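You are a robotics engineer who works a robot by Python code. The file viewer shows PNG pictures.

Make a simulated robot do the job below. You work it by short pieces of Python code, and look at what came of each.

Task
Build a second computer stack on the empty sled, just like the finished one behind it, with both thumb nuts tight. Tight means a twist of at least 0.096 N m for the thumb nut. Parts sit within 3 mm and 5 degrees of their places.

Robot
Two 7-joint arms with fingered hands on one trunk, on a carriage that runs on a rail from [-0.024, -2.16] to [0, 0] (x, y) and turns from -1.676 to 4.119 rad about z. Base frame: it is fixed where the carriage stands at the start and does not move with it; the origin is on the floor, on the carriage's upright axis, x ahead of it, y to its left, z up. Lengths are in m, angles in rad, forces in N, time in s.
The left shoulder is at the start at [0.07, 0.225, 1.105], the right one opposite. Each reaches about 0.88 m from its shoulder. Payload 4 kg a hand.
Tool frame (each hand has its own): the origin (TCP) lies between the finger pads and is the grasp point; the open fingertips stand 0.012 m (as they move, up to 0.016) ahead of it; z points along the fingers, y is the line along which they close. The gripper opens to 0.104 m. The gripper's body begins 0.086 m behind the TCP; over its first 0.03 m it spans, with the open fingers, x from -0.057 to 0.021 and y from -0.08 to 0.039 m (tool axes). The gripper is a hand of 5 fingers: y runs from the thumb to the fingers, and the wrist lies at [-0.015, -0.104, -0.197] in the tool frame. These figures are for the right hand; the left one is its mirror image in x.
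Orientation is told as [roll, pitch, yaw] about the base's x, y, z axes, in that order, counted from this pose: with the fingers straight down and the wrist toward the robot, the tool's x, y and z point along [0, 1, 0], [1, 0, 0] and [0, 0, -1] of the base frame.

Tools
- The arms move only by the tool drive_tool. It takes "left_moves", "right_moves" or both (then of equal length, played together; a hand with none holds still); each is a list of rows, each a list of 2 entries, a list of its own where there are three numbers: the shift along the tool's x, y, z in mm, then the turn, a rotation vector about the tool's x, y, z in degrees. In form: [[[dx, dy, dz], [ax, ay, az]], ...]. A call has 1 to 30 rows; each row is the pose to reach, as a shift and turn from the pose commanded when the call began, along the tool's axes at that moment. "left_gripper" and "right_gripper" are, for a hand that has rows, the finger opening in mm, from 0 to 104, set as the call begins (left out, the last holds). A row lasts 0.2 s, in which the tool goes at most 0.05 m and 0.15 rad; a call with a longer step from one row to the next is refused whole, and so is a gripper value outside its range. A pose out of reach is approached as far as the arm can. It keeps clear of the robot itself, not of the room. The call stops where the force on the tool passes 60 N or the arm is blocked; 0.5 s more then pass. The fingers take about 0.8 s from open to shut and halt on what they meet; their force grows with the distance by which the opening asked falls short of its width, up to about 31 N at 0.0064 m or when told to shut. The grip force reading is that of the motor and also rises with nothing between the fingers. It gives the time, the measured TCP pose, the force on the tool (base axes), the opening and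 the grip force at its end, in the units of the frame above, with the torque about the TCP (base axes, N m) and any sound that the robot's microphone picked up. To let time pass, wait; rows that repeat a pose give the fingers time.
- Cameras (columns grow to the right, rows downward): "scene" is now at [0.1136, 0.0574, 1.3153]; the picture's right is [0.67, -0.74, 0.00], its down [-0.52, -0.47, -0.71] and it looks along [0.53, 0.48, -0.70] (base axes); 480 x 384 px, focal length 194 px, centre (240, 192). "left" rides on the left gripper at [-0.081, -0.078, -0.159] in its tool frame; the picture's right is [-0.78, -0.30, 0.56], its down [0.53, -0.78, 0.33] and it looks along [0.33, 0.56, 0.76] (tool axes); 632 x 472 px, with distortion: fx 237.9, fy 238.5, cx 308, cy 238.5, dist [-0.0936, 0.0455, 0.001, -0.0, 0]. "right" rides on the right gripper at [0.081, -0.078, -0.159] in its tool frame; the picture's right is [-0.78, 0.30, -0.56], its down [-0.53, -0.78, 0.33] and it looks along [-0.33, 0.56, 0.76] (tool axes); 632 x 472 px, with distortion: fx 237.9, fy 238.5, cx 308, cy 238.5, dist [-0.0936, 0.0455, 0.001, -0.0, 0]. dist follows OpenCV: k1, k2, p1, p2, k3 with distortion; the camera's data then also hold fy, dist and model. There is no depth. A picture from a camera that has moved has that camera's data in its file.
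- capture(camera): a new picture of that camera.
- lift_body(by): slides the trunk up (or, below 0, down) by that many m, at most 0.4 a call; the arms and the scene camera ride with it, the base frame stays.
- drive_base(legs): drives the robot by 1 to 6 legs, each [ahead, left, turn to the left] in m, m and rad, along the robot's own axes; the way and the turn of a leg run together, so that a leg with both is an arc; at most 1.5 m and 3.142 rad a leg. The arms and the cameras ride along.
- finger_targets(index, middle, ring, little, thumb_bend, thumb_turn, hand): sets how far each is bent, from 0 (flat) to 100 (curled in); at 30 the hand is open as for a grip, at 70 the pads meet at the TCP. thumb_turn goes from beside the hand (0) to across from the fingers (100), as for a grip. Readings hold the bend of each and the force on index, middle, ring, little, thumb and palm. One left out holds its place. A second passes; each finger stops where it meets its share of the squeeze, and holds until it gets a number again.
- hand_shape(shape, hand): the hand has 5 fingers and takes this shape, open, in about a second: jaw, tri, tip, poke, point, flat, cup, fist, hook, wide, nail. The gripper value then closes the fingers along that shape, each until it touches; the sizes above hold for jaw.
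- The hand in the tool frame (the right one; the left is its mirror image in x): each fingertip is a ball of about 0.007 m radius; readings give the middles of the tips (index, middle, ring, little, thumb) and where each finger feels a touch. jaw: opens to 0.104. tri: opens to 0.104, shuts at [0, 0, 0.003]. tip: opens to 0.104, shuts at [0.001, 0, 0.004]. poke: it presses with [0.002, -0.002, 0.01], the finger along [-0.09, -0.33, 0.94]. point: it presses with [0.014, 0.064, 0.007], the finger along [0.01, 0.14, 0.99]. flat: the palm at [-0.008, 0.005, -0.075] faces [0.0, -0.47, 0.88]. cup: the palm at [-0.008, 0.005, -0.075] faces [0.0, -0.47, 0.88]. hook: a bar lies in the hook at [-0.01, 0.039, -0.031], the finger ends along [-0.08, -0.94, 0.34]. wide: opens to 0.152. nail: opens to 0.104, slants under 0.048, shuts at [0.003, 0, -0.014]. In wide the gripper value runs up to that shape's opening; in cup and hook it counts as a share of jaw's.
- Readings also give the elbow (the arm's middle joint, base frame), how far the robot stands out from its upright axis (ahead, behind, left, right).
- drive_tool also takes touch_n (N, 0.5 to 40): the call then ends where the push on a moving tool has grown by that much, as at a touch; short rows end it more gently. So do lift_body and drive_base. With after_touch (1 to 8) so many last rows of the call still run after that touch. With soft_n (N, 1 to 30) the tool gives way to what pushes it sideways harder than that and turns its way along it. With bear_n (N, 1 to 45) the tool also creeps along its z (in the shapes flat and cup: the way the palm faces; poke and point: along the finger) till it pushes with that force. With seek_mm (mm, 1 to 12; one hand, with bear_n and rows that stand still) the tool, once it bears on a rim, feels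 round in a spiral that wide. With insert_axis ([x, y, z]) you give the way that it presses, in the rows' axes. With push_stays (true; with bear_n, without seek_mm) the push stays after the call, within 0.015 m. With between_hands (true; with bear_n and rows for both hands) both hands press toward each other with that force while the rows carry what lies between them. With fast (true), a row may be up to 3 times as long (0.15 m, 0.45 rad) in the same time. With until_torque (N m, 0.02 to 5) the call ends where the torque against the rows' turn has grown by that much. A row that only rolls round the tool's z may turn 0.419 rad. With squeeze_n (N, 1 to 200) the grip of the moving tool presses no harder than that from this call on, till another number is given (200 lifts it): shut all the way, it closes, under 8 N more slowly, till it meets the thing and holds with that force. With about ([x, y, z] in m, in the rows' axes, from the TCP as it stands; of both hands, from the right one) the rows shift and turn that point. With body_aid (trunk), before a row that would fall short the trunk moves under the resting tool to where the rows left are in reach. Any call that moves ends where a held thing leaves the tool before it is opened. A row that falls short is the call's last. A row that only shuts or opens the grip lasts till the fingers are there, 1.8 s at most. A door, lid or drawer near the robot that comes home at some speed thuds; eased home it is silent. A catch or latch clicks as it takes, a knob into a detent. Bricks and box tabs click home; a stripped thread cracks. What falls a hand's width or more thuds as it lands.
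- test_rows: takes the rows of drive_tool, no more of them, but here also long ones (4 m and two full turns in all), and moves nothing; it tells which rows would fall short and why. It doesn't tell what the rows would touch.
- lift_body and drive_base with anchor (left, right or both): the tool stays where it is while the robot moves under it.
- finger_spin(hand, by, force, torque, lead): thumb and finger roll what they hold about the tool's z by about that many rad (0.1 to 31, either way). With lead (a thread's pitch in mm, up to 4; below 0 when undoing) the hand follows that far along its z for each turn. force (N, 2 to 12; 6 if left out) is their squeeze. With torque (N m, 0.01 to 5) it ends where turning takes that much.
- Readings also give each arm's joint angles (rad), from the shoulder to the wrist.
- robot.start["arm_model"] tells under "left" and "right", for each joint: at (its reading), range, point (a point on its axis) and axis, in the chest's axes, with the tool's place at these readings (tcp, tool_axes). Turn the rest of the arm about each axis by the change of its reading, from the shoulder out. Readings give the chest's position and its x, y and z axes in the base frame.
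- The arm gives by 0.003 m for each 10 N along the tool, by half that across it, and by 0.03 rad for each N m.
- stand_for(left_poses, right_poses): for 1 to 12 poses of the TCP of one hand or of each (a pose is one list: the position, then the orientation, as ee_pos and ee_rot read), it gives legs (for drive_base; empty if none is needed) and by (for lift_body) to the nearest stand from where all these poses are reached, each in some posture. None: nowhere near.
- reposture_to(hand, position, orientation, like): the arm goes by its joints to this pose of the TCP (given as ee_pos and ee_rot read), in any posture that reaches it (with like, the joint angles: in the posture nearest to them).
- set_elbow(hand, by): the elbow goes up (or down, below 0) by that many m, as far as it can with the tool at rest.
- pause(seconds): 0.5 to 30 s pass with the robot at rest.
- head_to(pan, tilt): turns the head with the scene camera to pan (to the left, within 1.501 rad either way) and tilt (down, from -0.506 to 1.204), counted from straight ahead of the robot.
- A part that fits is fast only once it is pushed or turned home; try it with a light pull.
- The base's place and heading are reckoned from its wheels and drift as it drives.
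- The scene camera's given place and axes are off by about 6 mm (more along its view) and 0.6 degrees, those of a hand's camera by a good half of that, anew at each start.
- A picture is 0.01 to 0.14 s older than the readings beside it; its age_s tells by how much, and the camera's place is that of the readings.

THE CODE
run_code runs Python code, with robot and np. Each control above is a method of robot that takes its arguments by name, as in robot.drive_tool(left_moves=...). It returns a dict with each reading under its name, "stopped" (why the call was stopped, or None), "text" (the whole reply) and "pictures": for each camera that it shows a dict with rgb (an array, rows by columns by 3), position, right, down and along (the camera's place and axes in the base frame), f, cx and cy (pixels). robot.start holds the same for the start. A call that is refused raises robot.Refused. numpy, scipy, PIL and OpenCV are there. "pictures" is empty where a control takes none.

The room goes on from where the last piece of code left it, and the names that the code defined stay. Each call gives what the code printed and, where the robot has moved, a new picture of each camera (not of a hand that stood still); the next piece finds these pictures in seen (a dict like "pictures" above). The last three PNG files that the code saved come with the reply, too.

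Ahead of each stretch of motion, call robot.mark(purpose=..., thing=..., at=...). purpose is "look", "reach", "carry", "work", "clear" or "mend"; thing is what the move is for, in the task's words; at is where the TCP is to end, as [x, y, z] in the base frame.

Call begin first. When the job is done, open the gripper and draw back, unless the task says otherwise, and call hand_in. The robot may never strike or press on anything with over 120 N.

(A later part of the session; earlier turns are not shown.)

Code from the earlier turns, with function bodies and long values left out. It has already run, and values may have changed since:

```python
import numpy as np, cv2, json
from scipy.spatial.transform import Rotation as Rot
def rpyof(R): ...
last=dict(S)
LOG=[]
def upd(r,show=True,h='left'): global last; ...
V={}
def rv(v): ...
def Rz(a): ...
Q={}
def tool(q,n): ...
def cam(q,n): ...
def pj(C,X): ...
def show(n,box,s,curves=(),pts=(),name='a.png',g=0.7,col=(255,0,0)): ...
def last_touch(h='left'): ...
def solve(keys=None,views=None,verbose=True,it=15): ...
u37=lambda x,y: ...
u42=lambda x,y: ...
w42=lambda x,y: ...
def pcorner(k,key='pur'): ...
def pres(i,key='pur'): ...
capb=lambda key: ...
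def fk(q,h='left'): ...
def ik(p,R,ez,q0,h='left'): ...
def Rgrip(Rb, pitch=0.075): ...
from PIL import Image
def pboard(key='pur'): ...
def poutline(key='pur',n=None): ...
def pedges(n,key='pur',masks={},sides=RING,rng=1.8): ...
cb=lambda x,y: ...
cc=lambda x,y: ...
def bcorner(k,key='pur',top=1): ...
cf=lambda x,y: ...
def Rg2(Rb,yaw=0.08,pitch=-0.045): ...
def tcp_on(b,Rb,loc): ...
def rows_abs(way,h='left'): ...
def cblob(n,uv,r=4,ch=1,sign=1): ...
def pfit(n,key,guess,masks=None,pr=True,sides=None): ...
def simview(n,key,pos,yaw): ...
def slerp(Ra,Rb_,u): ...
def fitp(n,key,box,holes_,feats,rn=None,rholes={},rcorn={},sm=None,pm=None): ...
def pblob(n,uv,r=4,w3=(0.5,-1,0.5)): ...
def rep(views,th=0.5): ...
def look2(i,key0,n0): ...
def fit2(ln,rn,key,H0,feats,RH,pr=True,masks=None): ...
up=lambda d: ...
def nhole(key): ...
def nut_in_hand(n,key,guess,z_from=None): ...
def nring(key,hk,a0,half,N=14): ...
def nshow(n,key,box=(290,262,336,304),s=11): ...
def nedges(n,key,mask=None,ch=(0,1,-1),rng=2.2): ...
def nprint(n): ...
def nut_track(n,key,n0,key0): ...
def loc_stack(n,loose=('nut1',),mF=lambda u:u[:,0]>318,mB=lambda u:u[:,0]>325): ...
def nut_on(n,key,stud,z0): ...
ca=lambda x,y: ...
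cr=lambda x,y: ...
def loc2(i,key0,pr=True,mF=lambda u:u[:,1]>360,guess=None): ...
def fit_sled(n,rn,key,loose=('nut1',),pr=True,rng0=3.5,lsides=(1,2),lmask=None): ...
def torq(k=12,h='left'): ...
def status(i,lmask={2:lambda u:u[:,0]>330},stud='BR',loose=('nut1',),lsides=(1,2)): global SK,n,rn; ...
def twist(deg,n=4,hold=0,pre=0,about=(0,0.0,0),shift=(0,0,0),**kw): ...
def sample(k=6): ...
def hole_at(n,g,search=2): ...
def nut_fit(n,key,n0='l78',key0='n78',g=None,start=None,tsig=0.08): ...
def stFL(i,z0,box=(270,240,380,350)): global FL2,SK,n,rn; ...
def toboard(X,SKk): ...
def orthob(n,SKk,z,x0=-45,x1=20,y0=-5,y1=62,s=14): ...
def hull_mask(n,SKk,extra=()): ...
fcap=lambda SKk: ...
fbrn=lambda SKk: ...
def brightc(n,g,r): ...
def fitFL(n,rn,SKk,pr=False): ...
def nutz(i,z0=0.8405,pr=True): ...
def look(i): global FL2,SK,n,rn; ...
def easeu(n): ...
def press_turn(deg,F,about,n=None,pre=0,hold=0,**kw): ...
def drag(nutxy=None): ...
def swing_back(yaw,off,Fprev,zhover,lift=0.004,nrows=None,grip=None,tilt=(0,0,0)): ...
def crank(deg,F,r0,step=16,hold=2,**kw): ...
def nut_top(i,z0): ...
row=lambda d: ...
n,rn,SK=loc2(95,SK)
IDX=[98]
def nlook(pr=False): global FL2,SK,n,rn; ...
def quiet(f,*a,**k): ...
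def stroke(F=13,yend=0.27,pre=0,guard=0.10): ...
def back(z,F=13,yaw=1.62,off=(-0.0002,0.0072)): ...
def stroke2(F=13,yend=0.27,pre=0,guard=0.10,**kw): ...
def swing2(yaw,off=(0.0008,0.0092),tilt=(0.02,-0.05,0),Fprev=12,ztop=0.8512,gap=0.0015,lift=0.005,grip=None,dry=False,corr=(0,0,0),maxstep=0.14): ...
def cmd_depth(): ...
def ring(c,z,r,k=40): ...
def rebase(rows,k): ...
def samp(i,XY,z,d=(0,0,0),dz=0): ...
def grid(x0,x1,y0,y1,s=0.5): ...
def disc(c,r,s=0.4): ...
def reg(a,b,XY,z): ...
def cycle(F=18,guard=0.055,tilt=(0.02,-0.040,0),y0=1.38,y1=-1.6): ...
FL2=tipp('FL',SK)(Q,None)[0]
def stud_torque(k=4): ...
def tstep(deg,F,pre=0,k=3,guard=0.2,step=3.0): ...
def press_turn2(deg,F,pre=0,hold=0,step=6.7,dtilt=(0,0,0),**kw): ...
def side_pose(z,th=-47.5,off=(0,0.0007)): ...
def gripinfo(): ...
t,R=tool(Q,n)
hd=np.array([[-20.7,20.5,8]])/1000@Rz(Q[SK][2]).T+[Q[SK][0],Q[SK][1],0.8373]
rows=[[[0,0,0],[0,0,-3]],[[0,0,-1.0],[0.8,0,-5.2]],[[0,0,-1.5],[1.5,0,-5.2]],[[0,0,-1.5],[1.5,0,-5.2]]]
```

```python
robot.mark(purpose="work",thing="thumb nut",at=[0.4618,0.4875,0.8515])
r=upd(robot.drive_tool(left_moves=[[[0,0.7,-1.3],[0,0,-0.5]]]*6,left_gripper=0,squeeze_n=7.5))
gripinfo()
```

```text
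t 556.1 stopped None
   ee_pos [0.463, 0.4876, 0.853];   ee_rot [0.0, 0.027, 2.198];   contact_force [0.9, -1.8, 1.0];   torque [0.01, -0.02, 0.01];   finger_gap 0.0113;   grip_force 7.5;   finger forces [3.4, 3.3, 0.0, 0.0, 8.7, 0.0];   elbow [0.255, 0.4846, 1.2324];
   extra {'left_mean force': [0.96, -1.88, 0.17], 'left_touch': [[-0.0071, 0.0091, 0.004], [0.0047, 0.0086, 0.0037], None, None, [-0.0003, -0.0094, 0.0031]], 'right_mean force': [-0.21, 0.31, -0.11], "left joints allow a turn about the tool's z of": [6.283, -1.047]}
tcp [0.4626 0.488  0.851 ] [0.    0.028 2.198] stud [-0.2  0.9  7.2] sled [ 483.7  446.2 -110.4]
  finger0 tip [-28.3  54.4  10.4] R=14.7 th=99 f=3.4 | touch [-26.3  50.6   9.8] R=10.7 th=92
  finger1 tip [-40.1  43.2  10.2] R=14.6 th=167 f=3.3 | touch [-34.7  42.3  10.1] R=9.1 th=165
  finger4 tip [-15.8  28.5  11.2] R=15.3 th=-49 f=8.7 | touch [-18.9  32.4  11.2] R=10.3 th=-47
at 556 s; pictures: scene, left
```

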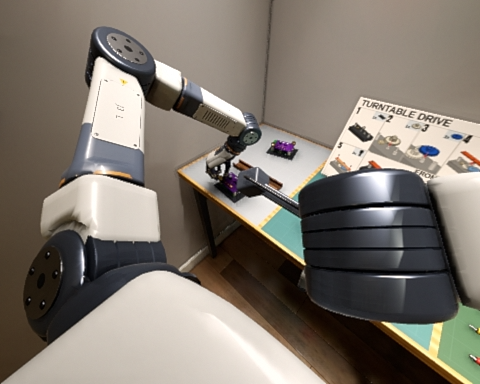

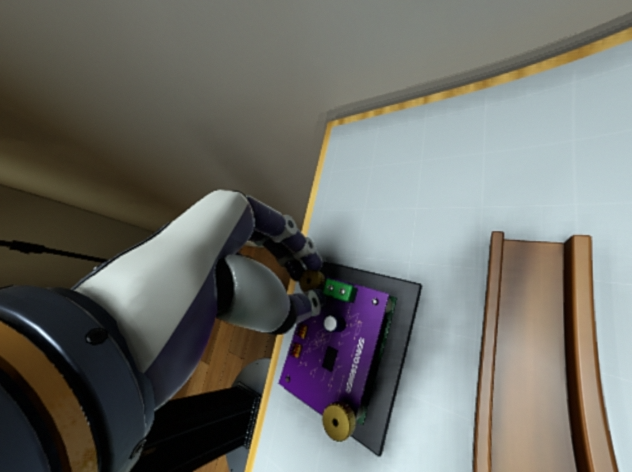

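```python
def report(k):
    L=LOG[-k:]
    tc=[np.mean([r['left_touch'][j] for r in L],0)*1000 for j in (0,1,4)]
    ff=np.mean([r['left_finger forces'] for r in L],0);F=np.mean([r['left_contact_force'] for r in L],0)
    c=np.array([0,0.7]);ys=sum(f*(x[1]-c[1])/np.linalg.norm(x[:2]-c) for f,x in zip(ff[:2],tc[:2]))
    print('T',np.mean([r['left_torque'][2] for r in L]).round(3),'touch',[x.round(1) for x in tc],'ff',ff[[0,1,4]].round(1),'fingers y',ys.round(1),'F',F.round(1))
r=twist(13,n=5,pre=3,hold=1,about=(0,0.0007,0),left_gripper=0,squeeze_n=19)
gripinfo()
o=sample(5);report(6)
```

```text
t 558.1 stopped None
   ee_pos [0.4616, 0.4891, 0.8528];   ee_rot [0.003, 0.025, 1.975];   contact_force [1.0, -1.5, 0.9];   torque [0.03, 0.04, 0.07];   finger_gap 0.0097;   grip_force 19.7;   finger forces [9.1, 11.5, 0.0, 0.0, 18.7, 0.0];   elbow [0.2422, 0.4911, 1.2343];
   extra {'left_touch': [[-0.0066, 0.0092, 0.0037], [0.0056, 0.0077, 0.0035], None, None, [-0.0018, -0.009, 0.0027]], "left joints allow a turn about the tool's z of": [1.92, -1.222]}
[[-0.0082, 0.0132, 0.0033], [0.0096, 0.0113, 0.0042]] [-0.0037, -0.0127, 0.003]
tcp [0.4617 0.4886 0.8513] [0.002 0.025 1.976] stud [-0.5  1.1  7.4] sled [ 482.6  446.9 -120.2]
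  finger0 tip [-25.3  54.3  10.7] R=14.4 th=87 f=9.1 | touch [-24.6  50.   10.4] R=10.2 th=83
  finger1 tip [-39.7  43.7   9.8] R=14.3 th=165 f=11.5 | touch [-34.4  42.6  10.6] R=9.0 th=162
  finger4 tip [-16.2  29.7  11.6] R=14.1 th=-46 f=18.7 | touch [-19.7  31.9  11.8] R=10.1 th=-52
558.6 [0.02, 0.04, 0.06] [0.05, -1.32, 0.03] [9.5, 12.7, 0.0, 0.0, 19.4, 0.1] 19.2 1.975 None
559.1 [-0.02, 0.0, 0.06] [-0.01, -1.52, 0.08] [9.7, 12.5, 0.1, 0.1, 19.7, 0.0] 19.2 1.975 None
559.6 [0.01, 0.0, 0.09] [-0.24, -2.35, 0.09] [8.1, 12.5, 0.0, 0.0, 19.5, 0.0] 19.3 1.975 None
560.1 [0.05, 0.03, 0.11] [-0.32, -1.13, 0.22] [8.1, 12.7, 0.0, 0.0, 19.5, 0.0] 19.2 1.975 None
560.7 [0.03, -0.02, 0.07] [-0.32, -1.89, -0.11] [8.1, 12.6, 0.0, 0.0, 19.5, 0.1] 18.9 1.975 None
mean torque 0.078 sd 0.019
T 0.077 touch [array([-6.5,  9.5,  3.8]), array([6. , 8.6, 4.1]), array([-0.5, -8.7,  3.7])] ff [ 8.8 12.4 19.4] fingers y 16.9 F [ 0.2 -1.4  0.2]
at 561 s; pictures: scene, left
```

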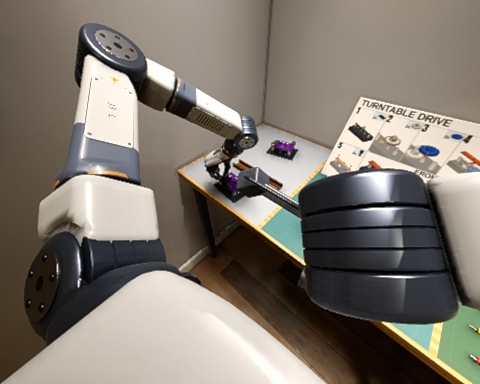

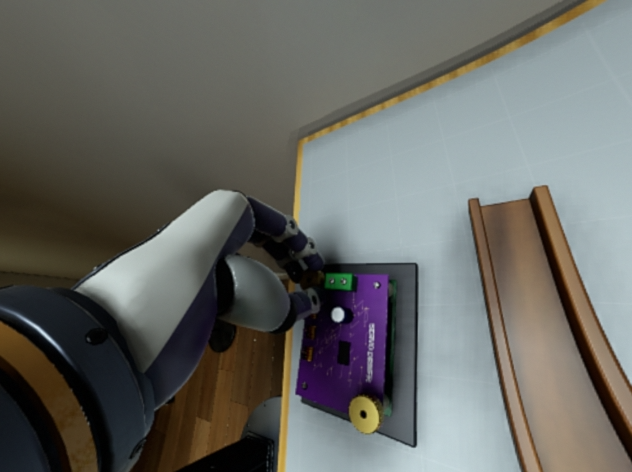

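```python
r=twist(6,n=3,hold=1,about=(0,0.0007,0))
gripinfo()
o=sample(4);report(5)
```

```text
t 561.7 stopped None
   ee_pos [0.462, 0.489, 0.853];   ee_rot [-0.007, 0.023, 1.87];   contact_force [0.7, -0.3, -0.9];   torque [-0.01, -0.01, 0.22];   finger_gap 0.009;   grip_force 18.9;   finger forces [9.5, 14.9, 0.0, 0.0, 21.7, 0.0];   elbow [0.2398, 0.4967, 1.2366];
   extra {'left_touch': [[-0.0069, 0.0092, 0.0037], [0.0061, 0.0086, 0.0036], None, None, [-0.0001, -0.0095, 0.0053]], "left joints allow a turn about the tool's z of": [6.283, -1.396]}
[[-0.0098, 0.0133, 0.0035], [0.008, 0.0112, 0.004]] [-0.002, -0.0132, 0.0031]
tcp [0.4617 0.4888 0.8513] [-0.006  0.025  1.871] stud [-0.6  2.   7.3] sled [ 482.   447.7 -135.9]
  finger0 tip [-22.3  54.1  10.5] R=14.6 th=76 f=9.5 | touch [-23.2  49.1  10.4] R=9.6 th=74
  finger1 tip [-37.6  44.6   9.9] R=12.6 th=158 f=14.9 | touch [-34.8  43.1  10.4] R=9.4 th=160
  finger4 tip [-18.2  26.8  11.5] R=15.2 th=-60 f=21.7 | touch [-21.5  29.3   9.2] R=11.5 th=-67
562.2 [0.0, -0.04, 0.22] [0.32, -0.32, 0.08] [10.3, 15.5, 0.1, 0.0, 21.6, 0.0] 18.3 1.871 None
562.7 [0.05, -0.04, 0.22] [1.04, 0.1, 0.04] [10.8, 15.7, 0.0, 0.1, 22.6, 0.1] 19.3 1.871 None
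563.2 [0.03, -0.02, 0.18] [1.32, 0.53, -0.22] [10.7, 15.9, 0.0, 0.0, 23.4, 0.1] 19.4 1.871 None
563.8 [0.0, -0.04, 0.23] [1.29, 0.26, -0.21] [10.7, 16.0, 0.0, 0.0, 23.7, 0.1] 19.3 1.871 None
mean torque 0.212 sd 0.019
T 0.214 touch [array([-7. ,  9.1,  3.9]), array([6.1, 9.1, 4. ]), array([ -0.1, -10.5,   5. ])] ff [10.4 15.6 22.6] fingers y 20.6 F [ 1.1  0.  -0.3]
at 564 s; pictures: scene, left
```

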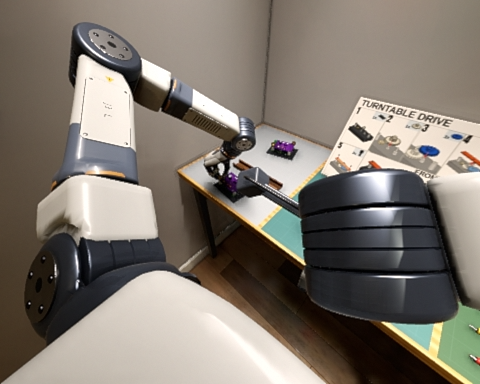

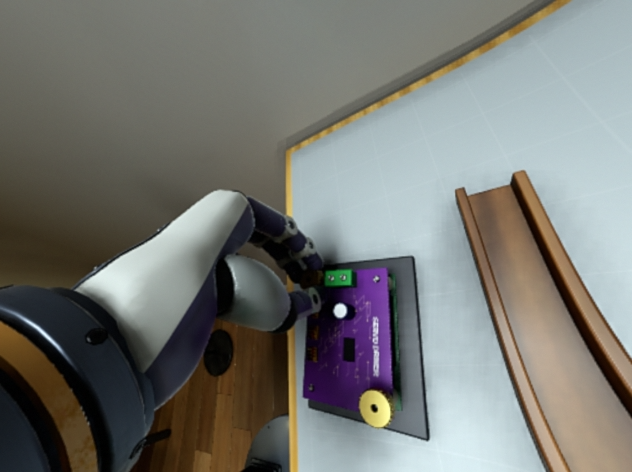

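```python
def quiet_sample(k):
    for i in range(k): upd(robot.pause(seconds=0.5),show=False)
    print([r['left_torque'][2] for r in LOG[-k-1:]],[r['left_finger forces'][4] for r in LOG[-k-1:]],[r.get('heard') for r in LOG[-k-1:] if r.get('heard')])
    report(k+1)
for step in range(2):
    r=quiet(twist,-2,n=1,hold=1,about=(0,0.001,0));print('yaw',r['left_ee_rot'][2],(np.array(r['left_fingertips'])[[0,1,4]]*1000).round(1).tolist())
    quiet_sample(5)
gripinfo()
```

```text
yaw 1.906 [[-8.9, 12.3, 4.4], [8.0, 11.2, 4.0], [-0.8, -13.9, 2.7]]
[0.24, 0.22, 0.22, 0.22, 0.25, 0.26] [24.6, 24.9, 24.9, 25.0, 24.9, 24.9] []
T 0.235 touch [array([-7. ,  8.6,  4. ]), array([6.1, 9. , 3.8]), array([  0.8, -10.9,   5.2])] ff [ 9.6 16.5 24.9] fingers y 20.4 F [1.1 0.2 0. ]
yaw 1.941 [[-8.8, 12.3, 3.2], [8.0, 11.2, 4.0], [-0.6, -13.6, 3.0]]
[0.21, 0.22, 0.25, 0.25, 0.22, 0.2] [24.9, 24.7, 24.7, 24.7, 24.7, 24.7] []
T 0.225 touch [array([-6.9,  9.1,  3.9]), array([5.8, 9.1, 4.1]), array([  2.1, -11.2,   4.6])] ff [10.1 15.8 24.7] fingers y 20.8 F [ 2.2  1.2 -0. ]
tcp [0.4628 0.4891 0.8512] [0.001 0.026 1.941] stud [0.3 2.  7.3] sled [ 482.   447.7 -135.2]
  finger0 tip [-22.9  53.4  10.7] R=13.8 th=77 f=10.1 | touch [-22.6  49.7  10. ] R=10.3 th=71
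  finger1 tip [-37.1  44.3   9.9] R=12.0 th=159 f=15.9 | touch [-33.8  43.1   9.7] R=8.5 th=158
  finger4 tip [-17.5  26.8  11.5] R=15.6 th=-58 f=24.7 | touch [-20.8  26.9   9.8] R=13.9 th=-69
at 570 s; pictures: scene, left
```

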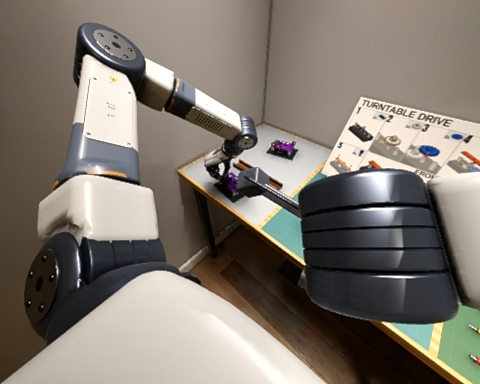

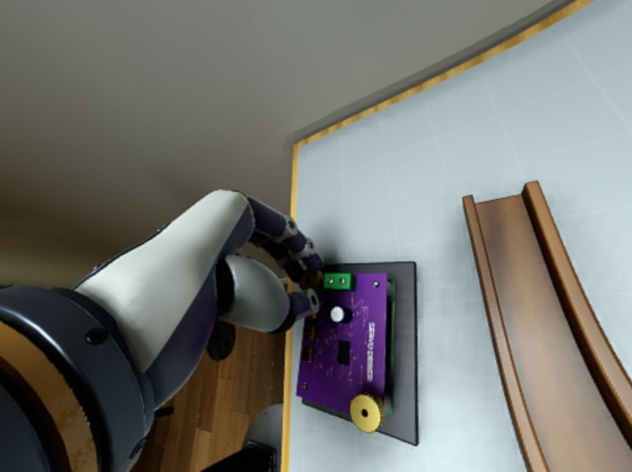

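```python
def regrip(th=-47.5,z=0.8512,ease=0):
    if ease:
        r=quiet(twist,-ease,n=2,about=(0,0.001,0),left_gripper=0,squeeze_n=3);print('eased',r['left_torque'][2],r['left_finger forces'],r['left_contact_force'])
        quiet(nlook)
    t,R=tool(Q,n);d=cmd_depth()
    p1,R1=side_pose(z,th=th,off=(0,0.0008));R1=R1@rv([0.026,0,0])
    dp=R.T@(p1+d*[0.5,0.5,0.5]-t)*1000;dr=np.degrees(Rot.from_matrix(R.T@R1).as_rotvec())
    dp=np.clip(dp,-2,2)
    rows=[[(dp*u).tolist(),(dr*u).tolist()] for u in (0.1,0.6,1,1)]
    r=upd(robot.drive_tool(left_moves=rows,left_gripper=21,squeeze_n=200),show=False)
    t,R,c=nlook();print('open: tcp',t.round(4),'th',np.degrees(rpyof(R)[2]-Q[SK][2]-np.pi).round(1),'stud',(c*1000).round(1),'sled',(Q[SK]*1000).round(1),last_touch(),'d',(d*1000).round(1))
    c=(np.r_[FL2[:2],t[2]-0.003]-t)@R
    sh=[float(np.clip(c[0]*800,-1.5,1.5)),float(np.clip((c[1]-0.0008)*800,-1.5,1.5)),float(np.clip((t[2]-z)*800,-1.5,1.5))]
    dth=float(np.degrees(rpyof(R)[2]-Q[SK][2]-np.pi)-th)
    r=upd(robot.drive_tool(left_moves=[[sh,[0,0,dth]]]*5,left_gripper=0,squeeze_n=7.5),show=False)
    print('shut: F',r['left_mean force'],'T',r['left_torque'][2]);gripinfo()
robot.mark(purpose="work",thing="thumb nut",at=[0.4622,0.4885,0.8512])
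regrip(ease=5)
```

```text
eased 0.05 [5.9, 6.3, 0.0, 0.0, 6.4, 0.0] [1.6, 0.9, 0.3]
open: tcp [0.4619 0.4897 0.8514] th -47.5 stud [-0.6  0.9  7.5] sled [ 482.2  447.6 -134.4] None d [1.5 1.2 1. ]
shut: F [-0.7, -0.54, -0.09] T 0.01
tcp [0.4623 0.4904 0.8514] [0.004 0.028 2.178] stud [0.2 0.7 7.5] sled [ 482.2  447.6 -135. ]
  finger0 tip [-26.3  55.2   9.7] R=15.3 th=92 f=4.4 | touch [-26.3  49.8   8.8] R=9.9 th=92
  finger1 tip [-40.3  42.6  10.1] R=14.6 th=169 f=3.8 | touch [-35.6  41.2  10.2] R=9.8 th=172
  finger4 tip [-15.1  28.7  12.1] R=15.6 th=-46 f=8.0 | touch [-19.8  32.2  11.1] R=9.8 th=-52
at 574 s; pictures: scene, left
```

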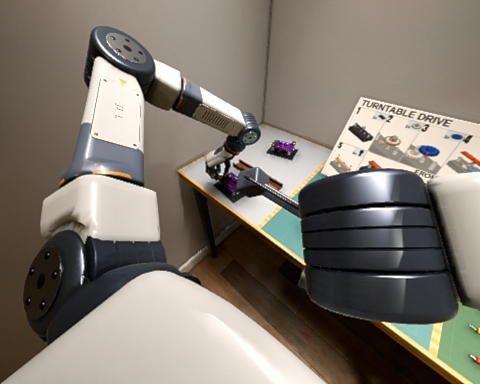

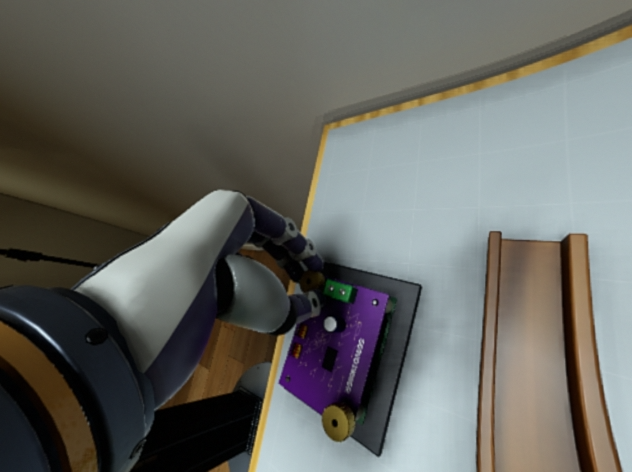

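```python
def short_twist(deg=9,k=6,sq=19):
    r=quiet(twist,deg,n=3,pre=2,hold=1,about=(0,0.0007,0),left_gripper=0,squeeze_n=sq)
    for i in range(k+1):
        if i: r=upd(robot.pause(seconds=0.5),show=False)
        tc=r['left_touch']
        print(r['time_s'],'Tz',r['left_torque'][2],'F',r.get('left_mean force',r['left_contact_force']),'ff',np.array(r['left_finger forces'])[[0,1,4]],'thumb',(np.array(r['left_fingertips'][4])*1000).round(1),[None if tc[j] is None else (np.array(tc[j])*1000).round(1).tolist() for j in (0,1,4)],r.get('heard'))
    report(k+1);report(4);gripinfo()
short_twist(9)
```

```text
575.6 Tz 0.08 F [-0.8, -1.6, 0.9] ff [ 9.5 11.5 17.5] thumb [ -0.6 -12.7   3. ] [[-6.1, 8.5, 4.7], [6.6, 9.0, 3.7], [1.1, -8.5, 2.9]] None
576.1 Tz 0.06 F [-0.24, -1.13, -0.04] ff [ 9.4 11.9 18. ] thumb [ -0.6 -12.7   3. ] [[-7.1, 7.3, 3.6], [6.4, 8.6, 3.7], [-0.5, -9.1, 3.6]] None
576.6 Tz 0.1 F [-0.42, -1.55, 0.12] ff [ 9.4 12.3 18.3] thumb [ -0.6 -12.7   3. ] [[-6.5, 8.2, 3.9], [7.5, 8.6, 3.9], [-0.6, -9.0, 2.3]] None
577.1 Tz 0.07 F [0.13, -1.19, -0.12] ff [ 9.3 12.5 18.3] thumb [ -0.6 -12.7   3. ] [[-7.6, 8.3, 4.1], [6.9, 8.3, 4.3], [0.3, -9.0, 3.1]] None
577.6 Tz 0.1 F [-0.08, -0.93, -0.12] ff [ 9.4 13.  18.9] thumb [ -0.2 -12.9   2.9] [[-6.8, 8.4, 3.8], [6.8, 8.9, 3.4], [0.4, -9.5, 3.7]] None
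578.2 Tz 0.09 F [0.48, -1.58, 0.26] ff [ 9.7 12.3 18.3] thumb [  1.4 -13.    3.3] [[-7.9, 8.7, 3.9], [7.2, 9.4, 3.2], [1.1, -9.2, 2.8]] None
578.7 Tz 0.05 F [-0.4, -1.68, -0.22] ff [ 9.7 12.3 18.3] thumb [  1.4 -13.    3.3] [[-6.4, 7.6, 4.2], [6.9, 8.6, 4.4], [1.1, -8.7, 3.4]] None
T 0.079 touch [array([-6.9,  8.1,  4. ]), array([6.9, 8.8, 3.8]), array([ 0.4, -9. ,  3.1])] ff [ 9.5 12.3 18.2] fingers y 16.3 F [-0.1 -1.7  0. ]
T 0.078 touch [array([-7.2,  8.2,  4. ]), array([7. , 8.8, 3.8]), array([ 0.7, -9.1,  3.3])] ff [ 9.5 12.5 18.4] fingers y 16.4 F [-0.2 -1.8 -0.2]
tcp [0.4629 0.4897 0.8512] [-0.003  0.027  2.019] stud [0.5 1.3 7.2] sled [ 482.3  447.5 -136. ]
  finger0 tip [-22.5  53.8  10.5] R=14.3 th=76 f=9.7 | touch [-23.7  49.    9.8] R=9.4 th=76
  finger1 tip [-39.1  43.7   9.6] R=13.8 th=164 f=12.3 | touch [-35.3  42.5   9.5] R=9.8 th=164
  finger4 tip [-18.8  27.6  11.2] R=14.2 th=-60 f=18.3 | touch [-21.   31.3  11. ] R=9.9 th=-60
at 579 s; pictures: scene, left
```

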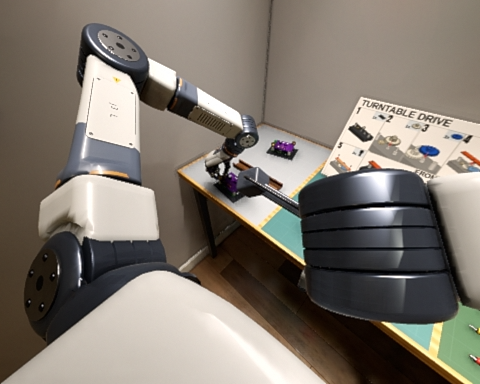

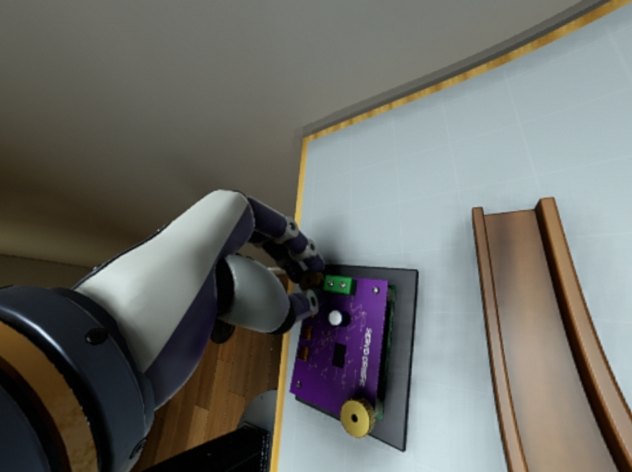

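```python
def watch(k,r=None):
    for i in range(k+1):
        r=LOG[-1] if i==0 else upd(robot.pause(seconds=0.5),show=False)
        tc=r['left_touch']
        print(r['time_s'],'yaw',r['left_ee_rot'][2],'Tz',r['left_torque'][2],'F',r.get('left_mean force',r['left_contact_force']),'ff',np.array(r['left_finger forces'])[[0,1,4]],r['left_grip_force'],[None if tc[j] is None else (np.array(tc[j])*1000).round(1).tolist() for j in (0,1,4)],r.get('heard'))
    report(k+1)
r=quiet(twist,-4,n=2,hold=1,about=(0,0.001,0))
watch(5)
```

```text
579.3 yaw 2.09 Tz 0.07 F [1.0, -1.7, -0.1] ff [ 9.3 13.2 18.1] 18.8 [[-6.5, 8.1, 3.7], [7.3, 9.0, 4.0], [1.4, -9.3, 3.3]] None
579.8 yaw 2.09 Tz 0.1 F [0.02, -1.28, -0.03] ff [ 9.9 14.1 18.6] 18.9 [[-6.5, 8.2, 5.1], [7.2, 8.8, 3.8], [2.0, -9.0, 2.7]] None
580.3 yaw 2.09 Tz 0.06 F [-0.03, -1.02, -0.05] ff [10.  14.  18.6] 19.0 [[-5.7, 7.6, 4.8], [6.6, 9.3, 4.2], [0.6, -8.9, 3.1]] None
580.8 yaw 2.09 Tz 0.06 F [0.21, -0.9, -0.13] ff [10.4 14.1 19.4] 19.0 [[-6.0, 7.9, 3.8], [7.4, 9.1, 4.4], [2.2, -8.9, 3.5]] None
581.4 yaw 2.09 Tz 0.05 F [-0.5, -1.26, 0.13] ff [10.2 14.  19.4] 18.8 [[-6.4, 8.9, 4.0], [8.1, 8.6, 4.1], [2.3, -8.4, 2.8]] None
581.9 yaw 2.09 Tz 0.06 F [-0.09, -1.06, 0.19] ff [10.3 14.2 19.4] 18.6 [[-5.5, 8.1, 4.2], [7.0, 8.5, 3.6], [2.3, -9.7, 2.8]] None
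T 0.067 touch [array([-6.1,  8.1,  4.3]), array([7.3, 8.9, 4. ]), array([ 1.8, -9. ,  3. ])] ff [10.  13.9 18.9] fingers y 18.2 F [ 0.  -1.2  0.2]
at 582 s; pictures: scene, left
```

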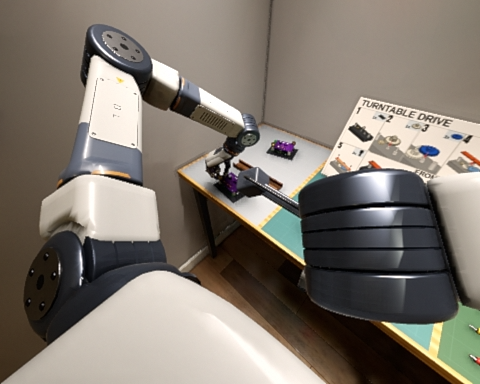

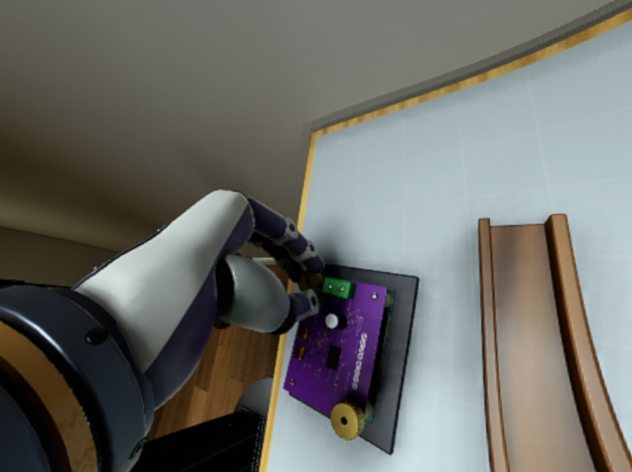

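```python
for i in range(125,IDX[0]):
    st=V[f'l{i}']['st'];print(i,st['time_s'],np.round(rpyof(tool(Q,f'l{i}')[1])[2],3),[r for r in LOG if r['time_s']==st['time_s']][-1]['left_finger_gap'],end=' | ')
def nutortho(i,c=(-26,40),z=0.8497,r=14,s=16):
    xs=np.arange(c[0]+r,c[0]-r,-1/s);ys=np.arange(c[1]+r,c[1]-r,-1/s);X,Y=np.meshgrid(xs,ys,indexing='ij')
    S_=Q[f's{i}'];P=np.stack([X.ravel()/1000,Y.ravel()/1000,0*X.ravel()],1)@Rz(S_[2]).T+[S_[0],S_[1],z]
    uv=pj(cam(Q,f'l{i}'),P).astype(np.float32)
    im=cv2.remap(V[f'l{i}']['f32'],uv[:,0].reshape(X.shape),uv[:,1].reshape(X.shape),cv2.INTER_LANCZOS4)
    return im
def enh(im):
    h=im.shape[0];m=im[h//2-100:h//2+100,h//2-100:h//2+100].reshape(-1,3);md=np.median(m,0)
    return np.clip((im/md.max()-0.3)*200,0,255).astype(np.uint8)
op=[i for i in range(126,IDX[0]) if [r for r in LOG if r['time_s']==V[f'l{i}']['st']['time_s']][-1]['left_finger_gap']>0.017]
print(op)
ims=[enh(nutortho(i)) for i in [107,115]+op]
while len(ims)%4: ims.append(ims[0]*0)
Image.fromarray(np.vstack([np.hstack(ims[k:k+4]) for k in range(0,len(ims),4)])).save('a.png')
ims=[enh(nutortho(i,c=(26,-40))) for i in [107,115]+op]
while len(ims)%4: ims.append(ims[0]*0)
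Image.fromarray(np.vstack([np.hstack(ims[k:k+4]) for k in range(0,len(ims),4)])).save('b.png')
```

```text
125 525.2 0.864 0.0071 | 126 528.9 2.207 0.0243 | 127 530.4 2.188 0.0243 | 128 532.0 2.189 0.0124 | 129 534.0 2.018 0.0108 | 130 536.5 1.896 0.0105 | 131 538.5 1.899 0.0106 | 132 541.0 2.106 0.0182 | 133 543.0 2.187 0.0217 | 134 544.7 2.188 0.0086 | 135 546.8 2.017 0.008 | 136 549.5 1.952 0.008 | 137 554.5 2.189 0.0194 | 138 556.1 2.198 0.0113 | 139 558.1 1.976 0.0097 | 140 561.7 1.871 0.009 | 141 570.0 1.941 0.0093 | 142 570.8 2.024 0.0093 | 143 572.2 2.178 0.0183 | 144 573.9 2.178 0.0091 | 145 578.7 2.019 0.0087 | [126, 127, 132, 133, 137, 143]
at 582 s; pictures: a.png, b.png
```

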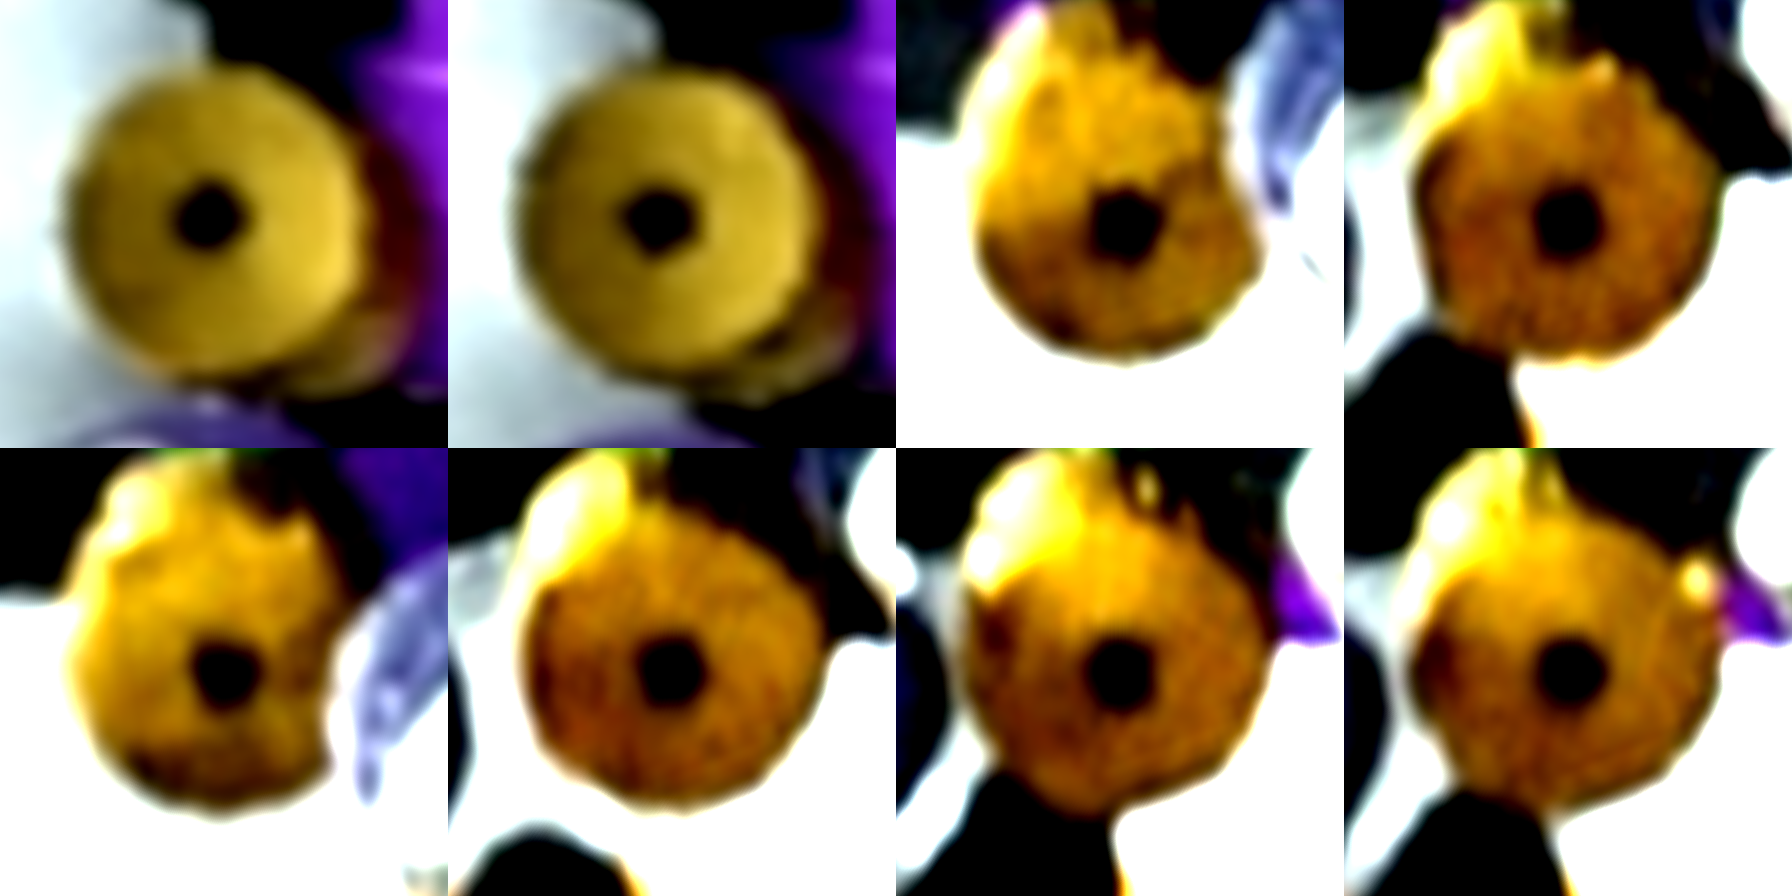

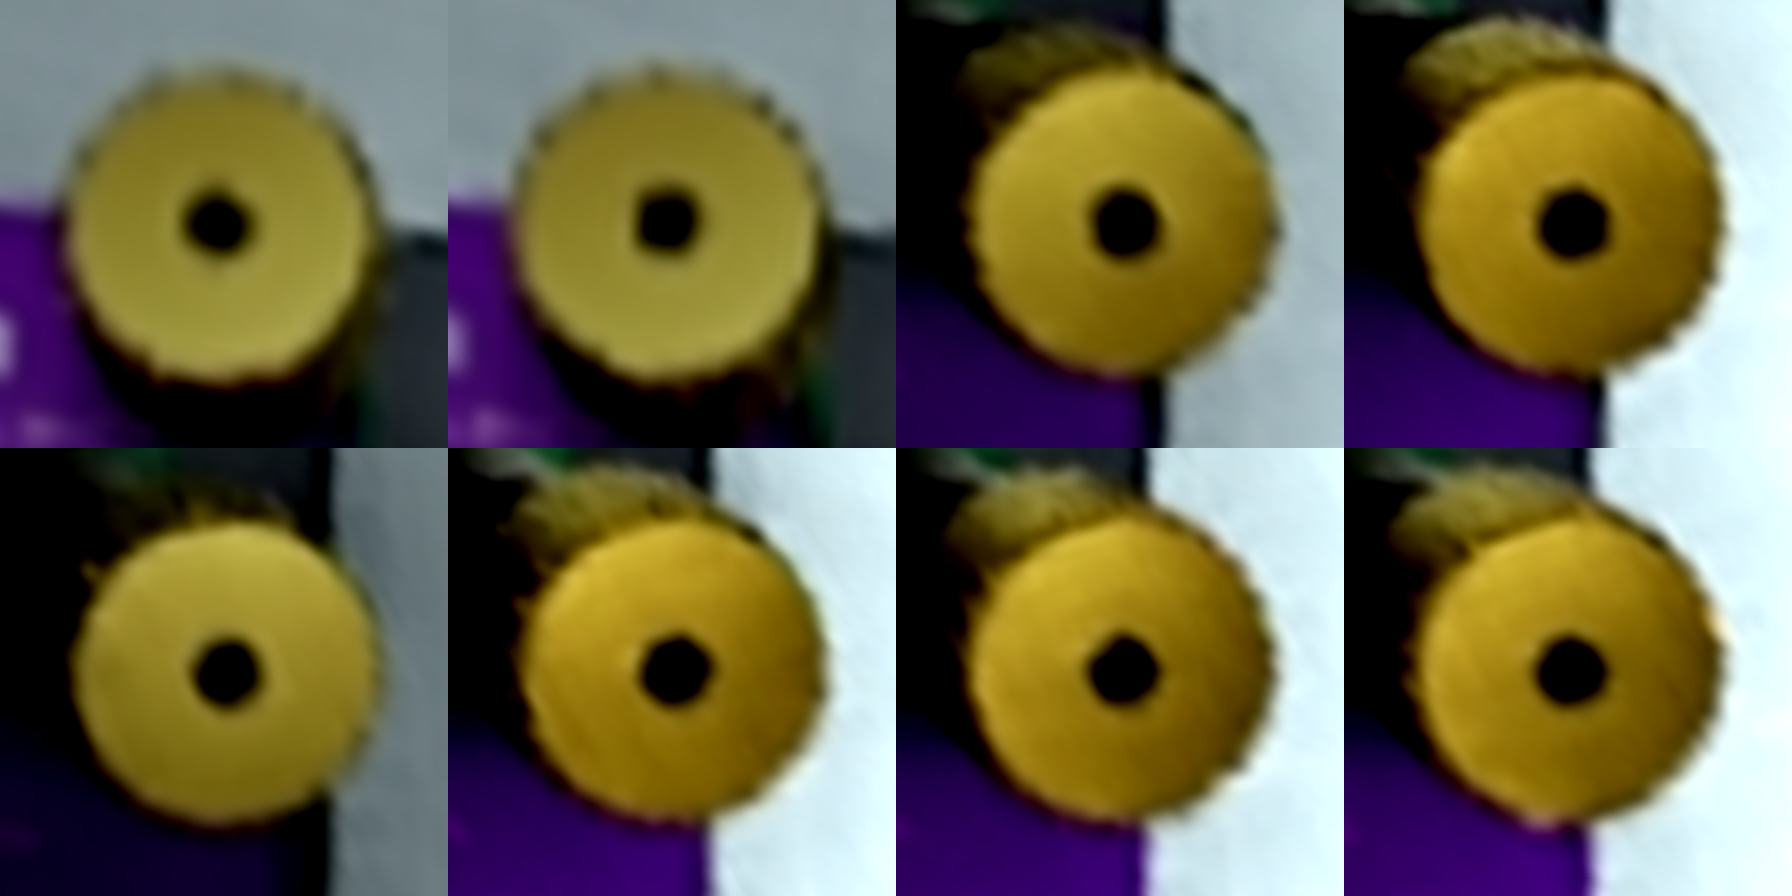

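```python
r=quiet(twist,4,n=2,pre=3,hold=1,about=(0.001,0.001,0),left_gripper=0,squeeze_n=29)
watch(5);gripinfo()
```

```text
583.5 yaw 2.019 Tz -0.07 F [3.4, 2.8, 8.2] ff [ 0.  22.5 26.3] 28.8 [None, [4.8, 10.5, 9.4], [3.6, -7.3, 8.4]] None
584.0 yaw 2.019 Tz 0.0 F [3.34, 2.93, 8.62] ff [ 0.1 22.3 28.7] 29.1 [None, [5.5, 11.1, 9.4], [4.8, -6.4, 6.4]] None
584.5 yaw 2.018 Tz 0.02 F [3.4, 3.12, 8.48] ff [ 0.  22.3 28.5] 28.7 [None, [5.1, 10.2, 9.2], [4.4, -6.8, 5.8]] None
585.0 yaw 2.018 Tz -0.03 F [3.61, 3.14, 8.67] ff [ 0.  22.3 28.7] 29.0 [None, [5.5, 11.0, 9.4], [4.3, -6.7, 6.2]] None
585.5 yaw 2.018 Tz -0.01 F [3.47, 3.29, 8.19] ff [ 0.  22.3 28.6] 29.4 [None, [5.3, 11.4, 9.6], [4.1, -7.6, 5.3]] None
586.1 yaw 2.018 Tz -0.01 F [3.14, 3.09, 8.26] ff [ 0.1 22.3 28.6] 29.3 [None, [4.6, 10.9, 9.2], [3.7, -7.2, 6.1]] None
Traceback (most recent call last):
  File "code208", line 2, in <module>
    watch(5);gripinfo()
    ~~~~~^^^
  File "code206", line 6, in watch
    report(k+1)
    ~~~~~~^^^^^
  File "code201", line 3, in report
    tc=[np.mean([r['left_touch'][j] for r in L],0)*1000 for j in (0,1,4)]
        ~~~~~~~^^^^^^^^^^^^^^^^^^^^^^^^^^^^^^^^^^^
TypeError: unsupported operand type(s) for +: 'NoneType' and 'NoneType'
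at 586 s; pictures: scene, left
```

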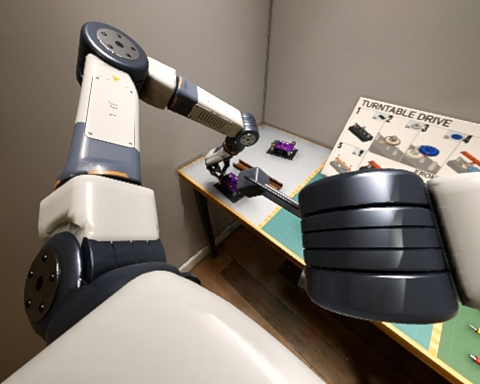

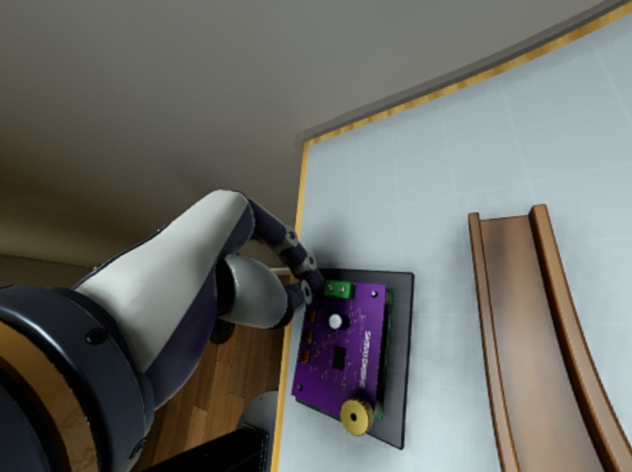

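```python
print(last['text'][:900])
gripinfo()
show(n,(260,220,380,330),9,name='a.png',g=0.5,curves=[ring(FL2,0.8499,0.01)])
```

```text
time_s: 586.1
left_ee_pos: [0.4647, 0.4906, 0.8573]
left_ee_rot: [-0.008, 0.022, 2.018]
left_contact_force: [3.6, 3.5, 8.2]
left_mean force: [3.14, 3.09, 8.26]
left_torque: [0.08, 0.05, -0.01]
left_finger_gap: 0.0033
left_grip_force: 29.3
left_shape: tri
left_bend: [74.0, 64.0, 100.0, 100.0, 69.0, 100.0]
left_finger forces: [0.1, 22.3, 0.0, 0.0, 28.6, 0.0]
left_fingertips: [[-0.006, -0.0031, -0.0011], [0.0056, 0.0134, 0.0038], [0.0243, -0.0031, -0.0663], [0.037, -0.0061, -0.0711], [0.0038, -0.0047, 0.0011]]
left_touch: [-, [0.0046, 0.0109, 0.0092], -, -, [0.0037, -0.0072, 0.0061]]
left_joint angles: [-0.871, 2.234, 0.372, 1.726, 1.576, -1.459, 2.604]
left_elbow: [0.2457, 0.4876, 1.2404]
right_ee_pos: [0.3065, 0.0608, 1.0208]
right_ee_rot: [0.001, -0.001, 0.001]
right_contact_force: [-0.1, 0.0, -0.6]
right_mean force: [-0.29, -0.03, -0.15]
right_torque: [0.0, 0.02, 0.0]
right_finger_gap: 
tcp [0.4656 0.4906 0.8571] [-0.009  0.024  2.019] stud [ 5.   1.4 13.1] sled [ 481.6  446.7 -121.3]
  finger0 tip [-14.5  42.3  21.3] R=11.7 th=12 f=0.1
  finger1 tip [-33.   49.8  15.9] R=12.2 th=126 f=22.3 | touch [-30.7  48.2  10.6] R=9.6 th=120
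  finger4 tip [-21.8  35.6  19. ] R=5.9 th=-46 f=28.6 | touch [-20.3  33.5  14.1] R=8.5 th=-49
at 586 s; pictures: a.png
```

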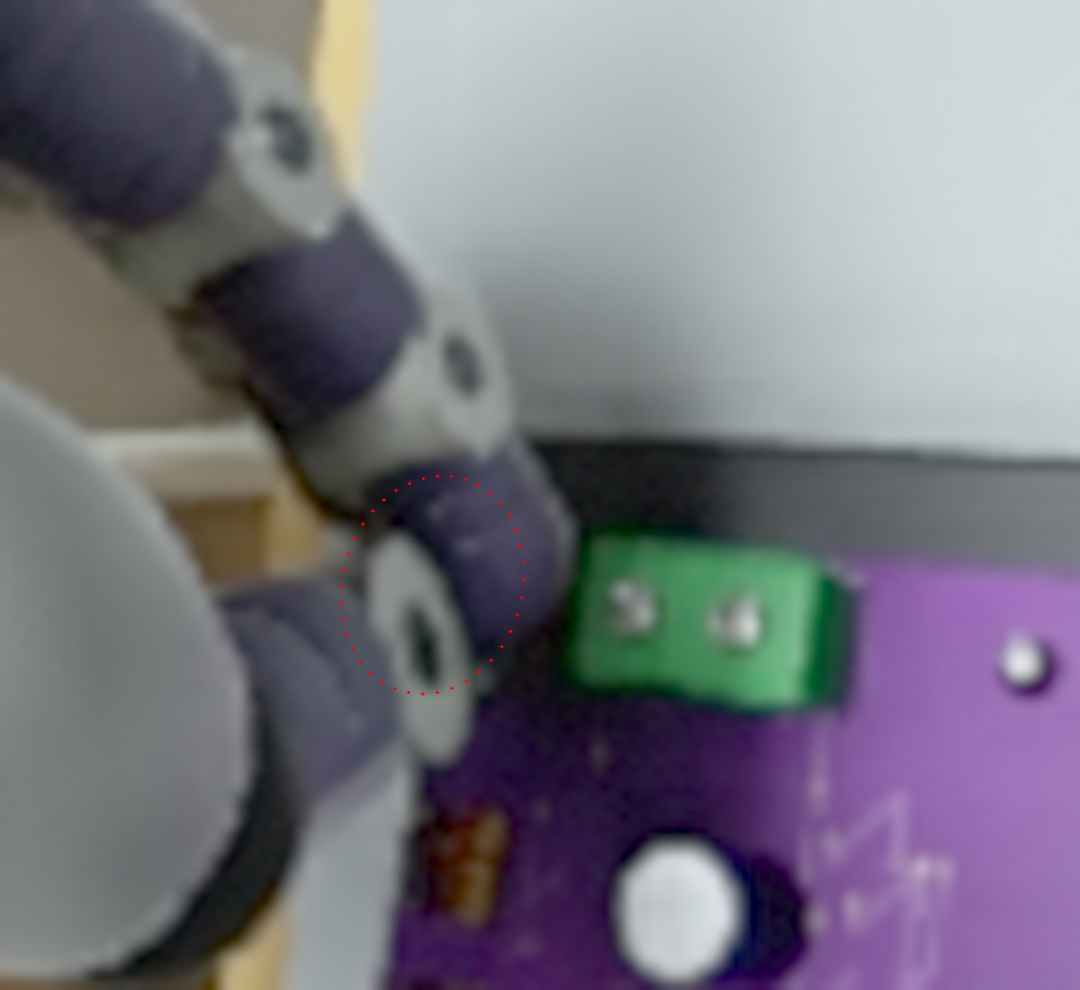

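```python
d=cmd_depth();print(d*1000)
t,R=tool(Q,n)
robot.mark(purpose="mend",thing="thumb nut",at=[0.470,0.483,0.865])
a=R.T@(d*1000)
rows=[[(a*0.8).tolist(),[0,0,0]]]*3+[[(a+[0,0,-3]).tolist(),[0,0,0]],[(a+[0,0,-8]).tolist(),[0,0,0]],[(a+[0,0,-10]).tolist(),[0,0,0]]]
r=upd(robot.drive_tool(left_moves=rows,left_gripper=0,squeeze_n=2))
t,R,c=nlook();print(t,c,Q[SK],r['left_bend'],last_touch())
rows=swing2(2.45,Fprev=0,lift=0.0,ztop=0.8500,gap=0.002,tilt=(0.02,-0.030,0),off=(0.0028,0.0098),dry=True,maxstep=0.09)
r=upd(robot.drive_tool(left_moves=rows,left_gripper=6,squeeze_n=200))
t,R,c=nlook();c=(np.r_[FL2[:2],t[2]-0.0118]-t)@R;print(t,rpyof(R),c,Q[SK],r['left_bend'],r['left_fingertips'],last_touch())
```

```text
[2.2982 0.5908 4.325 ]
t 587.8 stopped stopped in row 6 (left hand): the held thing left the tool; the commanded pose is now the measured one
   ee_pos [0.4649, 0.4916, 0.8656];   ee_rot [-0.001, 0.026, 2.023];   contact_force [-0.5, 0.5, 0.3];   torque [0.01, -0.01, 0.0];   finger_gap 0.0032;   grip_force 2.7;   finger forces [0.0, 0.1, 0.0, 0.0, 0.0, 0.0];   elbow [0.2397, 0.4899, 1.2433];
   extra {"left joints allow a turn about the tool's z of": [1.92, -1.222], 'stopped in row 6 (left hand)': 'the held thing left the tool; the commanded pose is now the measured one'}
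[0.4651 0.4913 0.8647] [0.005  0.0011 0.0208] [ 0.4814  0.4469 -0.119 ] [70.0, 70.0, 99.0, 99.0, 69.0, 100.0] None
t 589.9 stopped None
   ee_pos [0.4693, 0.4858, 0.8665];   ee_rot [-0.025, 0.015, 2.448];   contact_force [-0.6, -0.3, -1.1];   torque [-0.03, 0.0, 0.01];   finger_gap 0.0053;   grip_force 0.0;   finger forces [0.0, 0.0, 0.0, 0.1, 0.1, 0.0];   elbow [0.2696, 0.4739, 1.2359];
   extra {"left joints allow a turn about the tool's z of": [6.283, -0.698]}
[0.4694 0.4861 0.8646] [-0.0253  0.0163  2.4483] [0.0028 0.0089 0.0116] [ 0.4819  0.4471 -0.1209] [68.0, 67.0, 95.0, 96.0, 68.0, 100.0] [[-0.0085, 0.0101, 0.0035], [0.0086, 0.0098, 0.0043], [0.0253, -0.007, -0.0547], [0.0369, -0.0081, -0.0625], [0.0002, -0.0111, 0.0036]] None
at 590 s; pictures: scene, left
```

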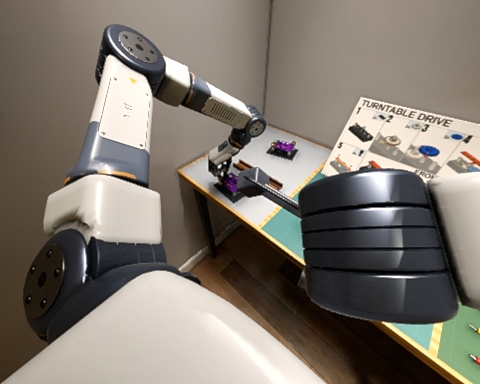

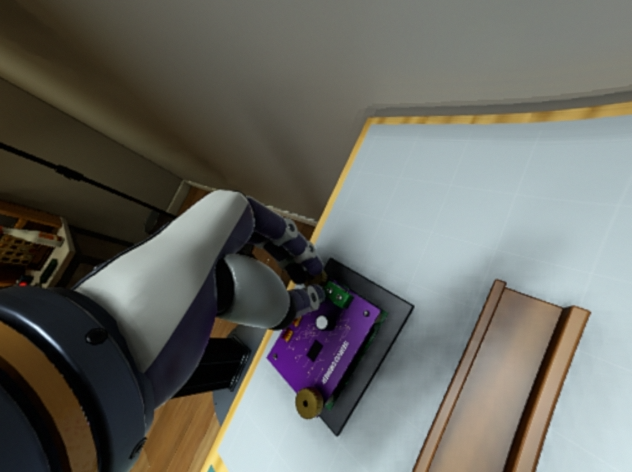

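```python
robot.mark(purpose="work",thing="thumb nut",at=[0.4693,0.4855,0.861])
def tstep(deg,F,pre=0,k=3,step=3.0,dtilt=(0,0,0)):
    r=press_turn2(deg,F,pre=pre,hold=1,step=step,dtilt=dtilt)
    t,R,c=nlook();c=(np.r_[FL2[:2],t[2]-0.0115]-t)@R
    print(f"t={r['time_s']} stop={r['stopped']} heard={r.get('heard')} rpy={rpyof(R).round(3)} z={t[2]*1000:.1f} stud={(c[:2]*1000).round(1)} sled={(Q[SK]*1000).round(1)} bend={r['left_bend']}",(np.array(r['left_fingertips'])[:2]*1000).round(1).tolist())
    T=stud_torque(k)
    for j in (0,1,4):
        L=[r['left_touch'][j] for r in LOG[-k-1:] if r.get('left_touch') and r['left_touch'][j] is not None]
        if L: m=np.mean(L,0);print('   touch',j,(m*1000).round(1),'R',(np.linalg.norm((m-c)[:2])*1000).round(1))
    return T
T=tstep(10,24,pre=5)
```

```text
t=592.4 stop=None heard=None rpy=[-0.043  0.007  2.28 ] z=861.1 stud=[2.3 9.3] sled=[ 481.7  446.5 -119.9] bend=[67.0, 69.0, 95.0, 96.0, 68.0, 100.0] [[-9.5, 11.5, 4.1], [9.6, 9.1, 3.8]]
   592.4 T [0.23, 0.24, 0.05] F [-3.2  2.1 23.7] ff [16.2, 7.2, 0.0, 0.1, 0.0] about stud 0.047 None
   593.0 T [0.34, 0.14, 0.04] F [-2.84  1.61 23.12] ff [20.3, 3.8, 0.1, 0.0, 0.0] about stud 0.035 None
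   593.5 T [0.28, 0.16, 0.08] F [-2.21  1.66 23.99] ff [18.7, 5.1, 0.0, 0.0, 0.0] about stud 0.079 None
   594.0 T [0.28, 0.16, 0.06] F [-2.92  1.41 23.66] ff [20.0, 4.1, 0.1, 0.1, 0.0] about stud 0.053 None
  mean about stud 0.054
   touch 0 [-4.6 13.3 12. ] R 8.0
   touch 1 [10.4  7.2 11.3] R 8.4
at 594 s; pictures: scene, left
```

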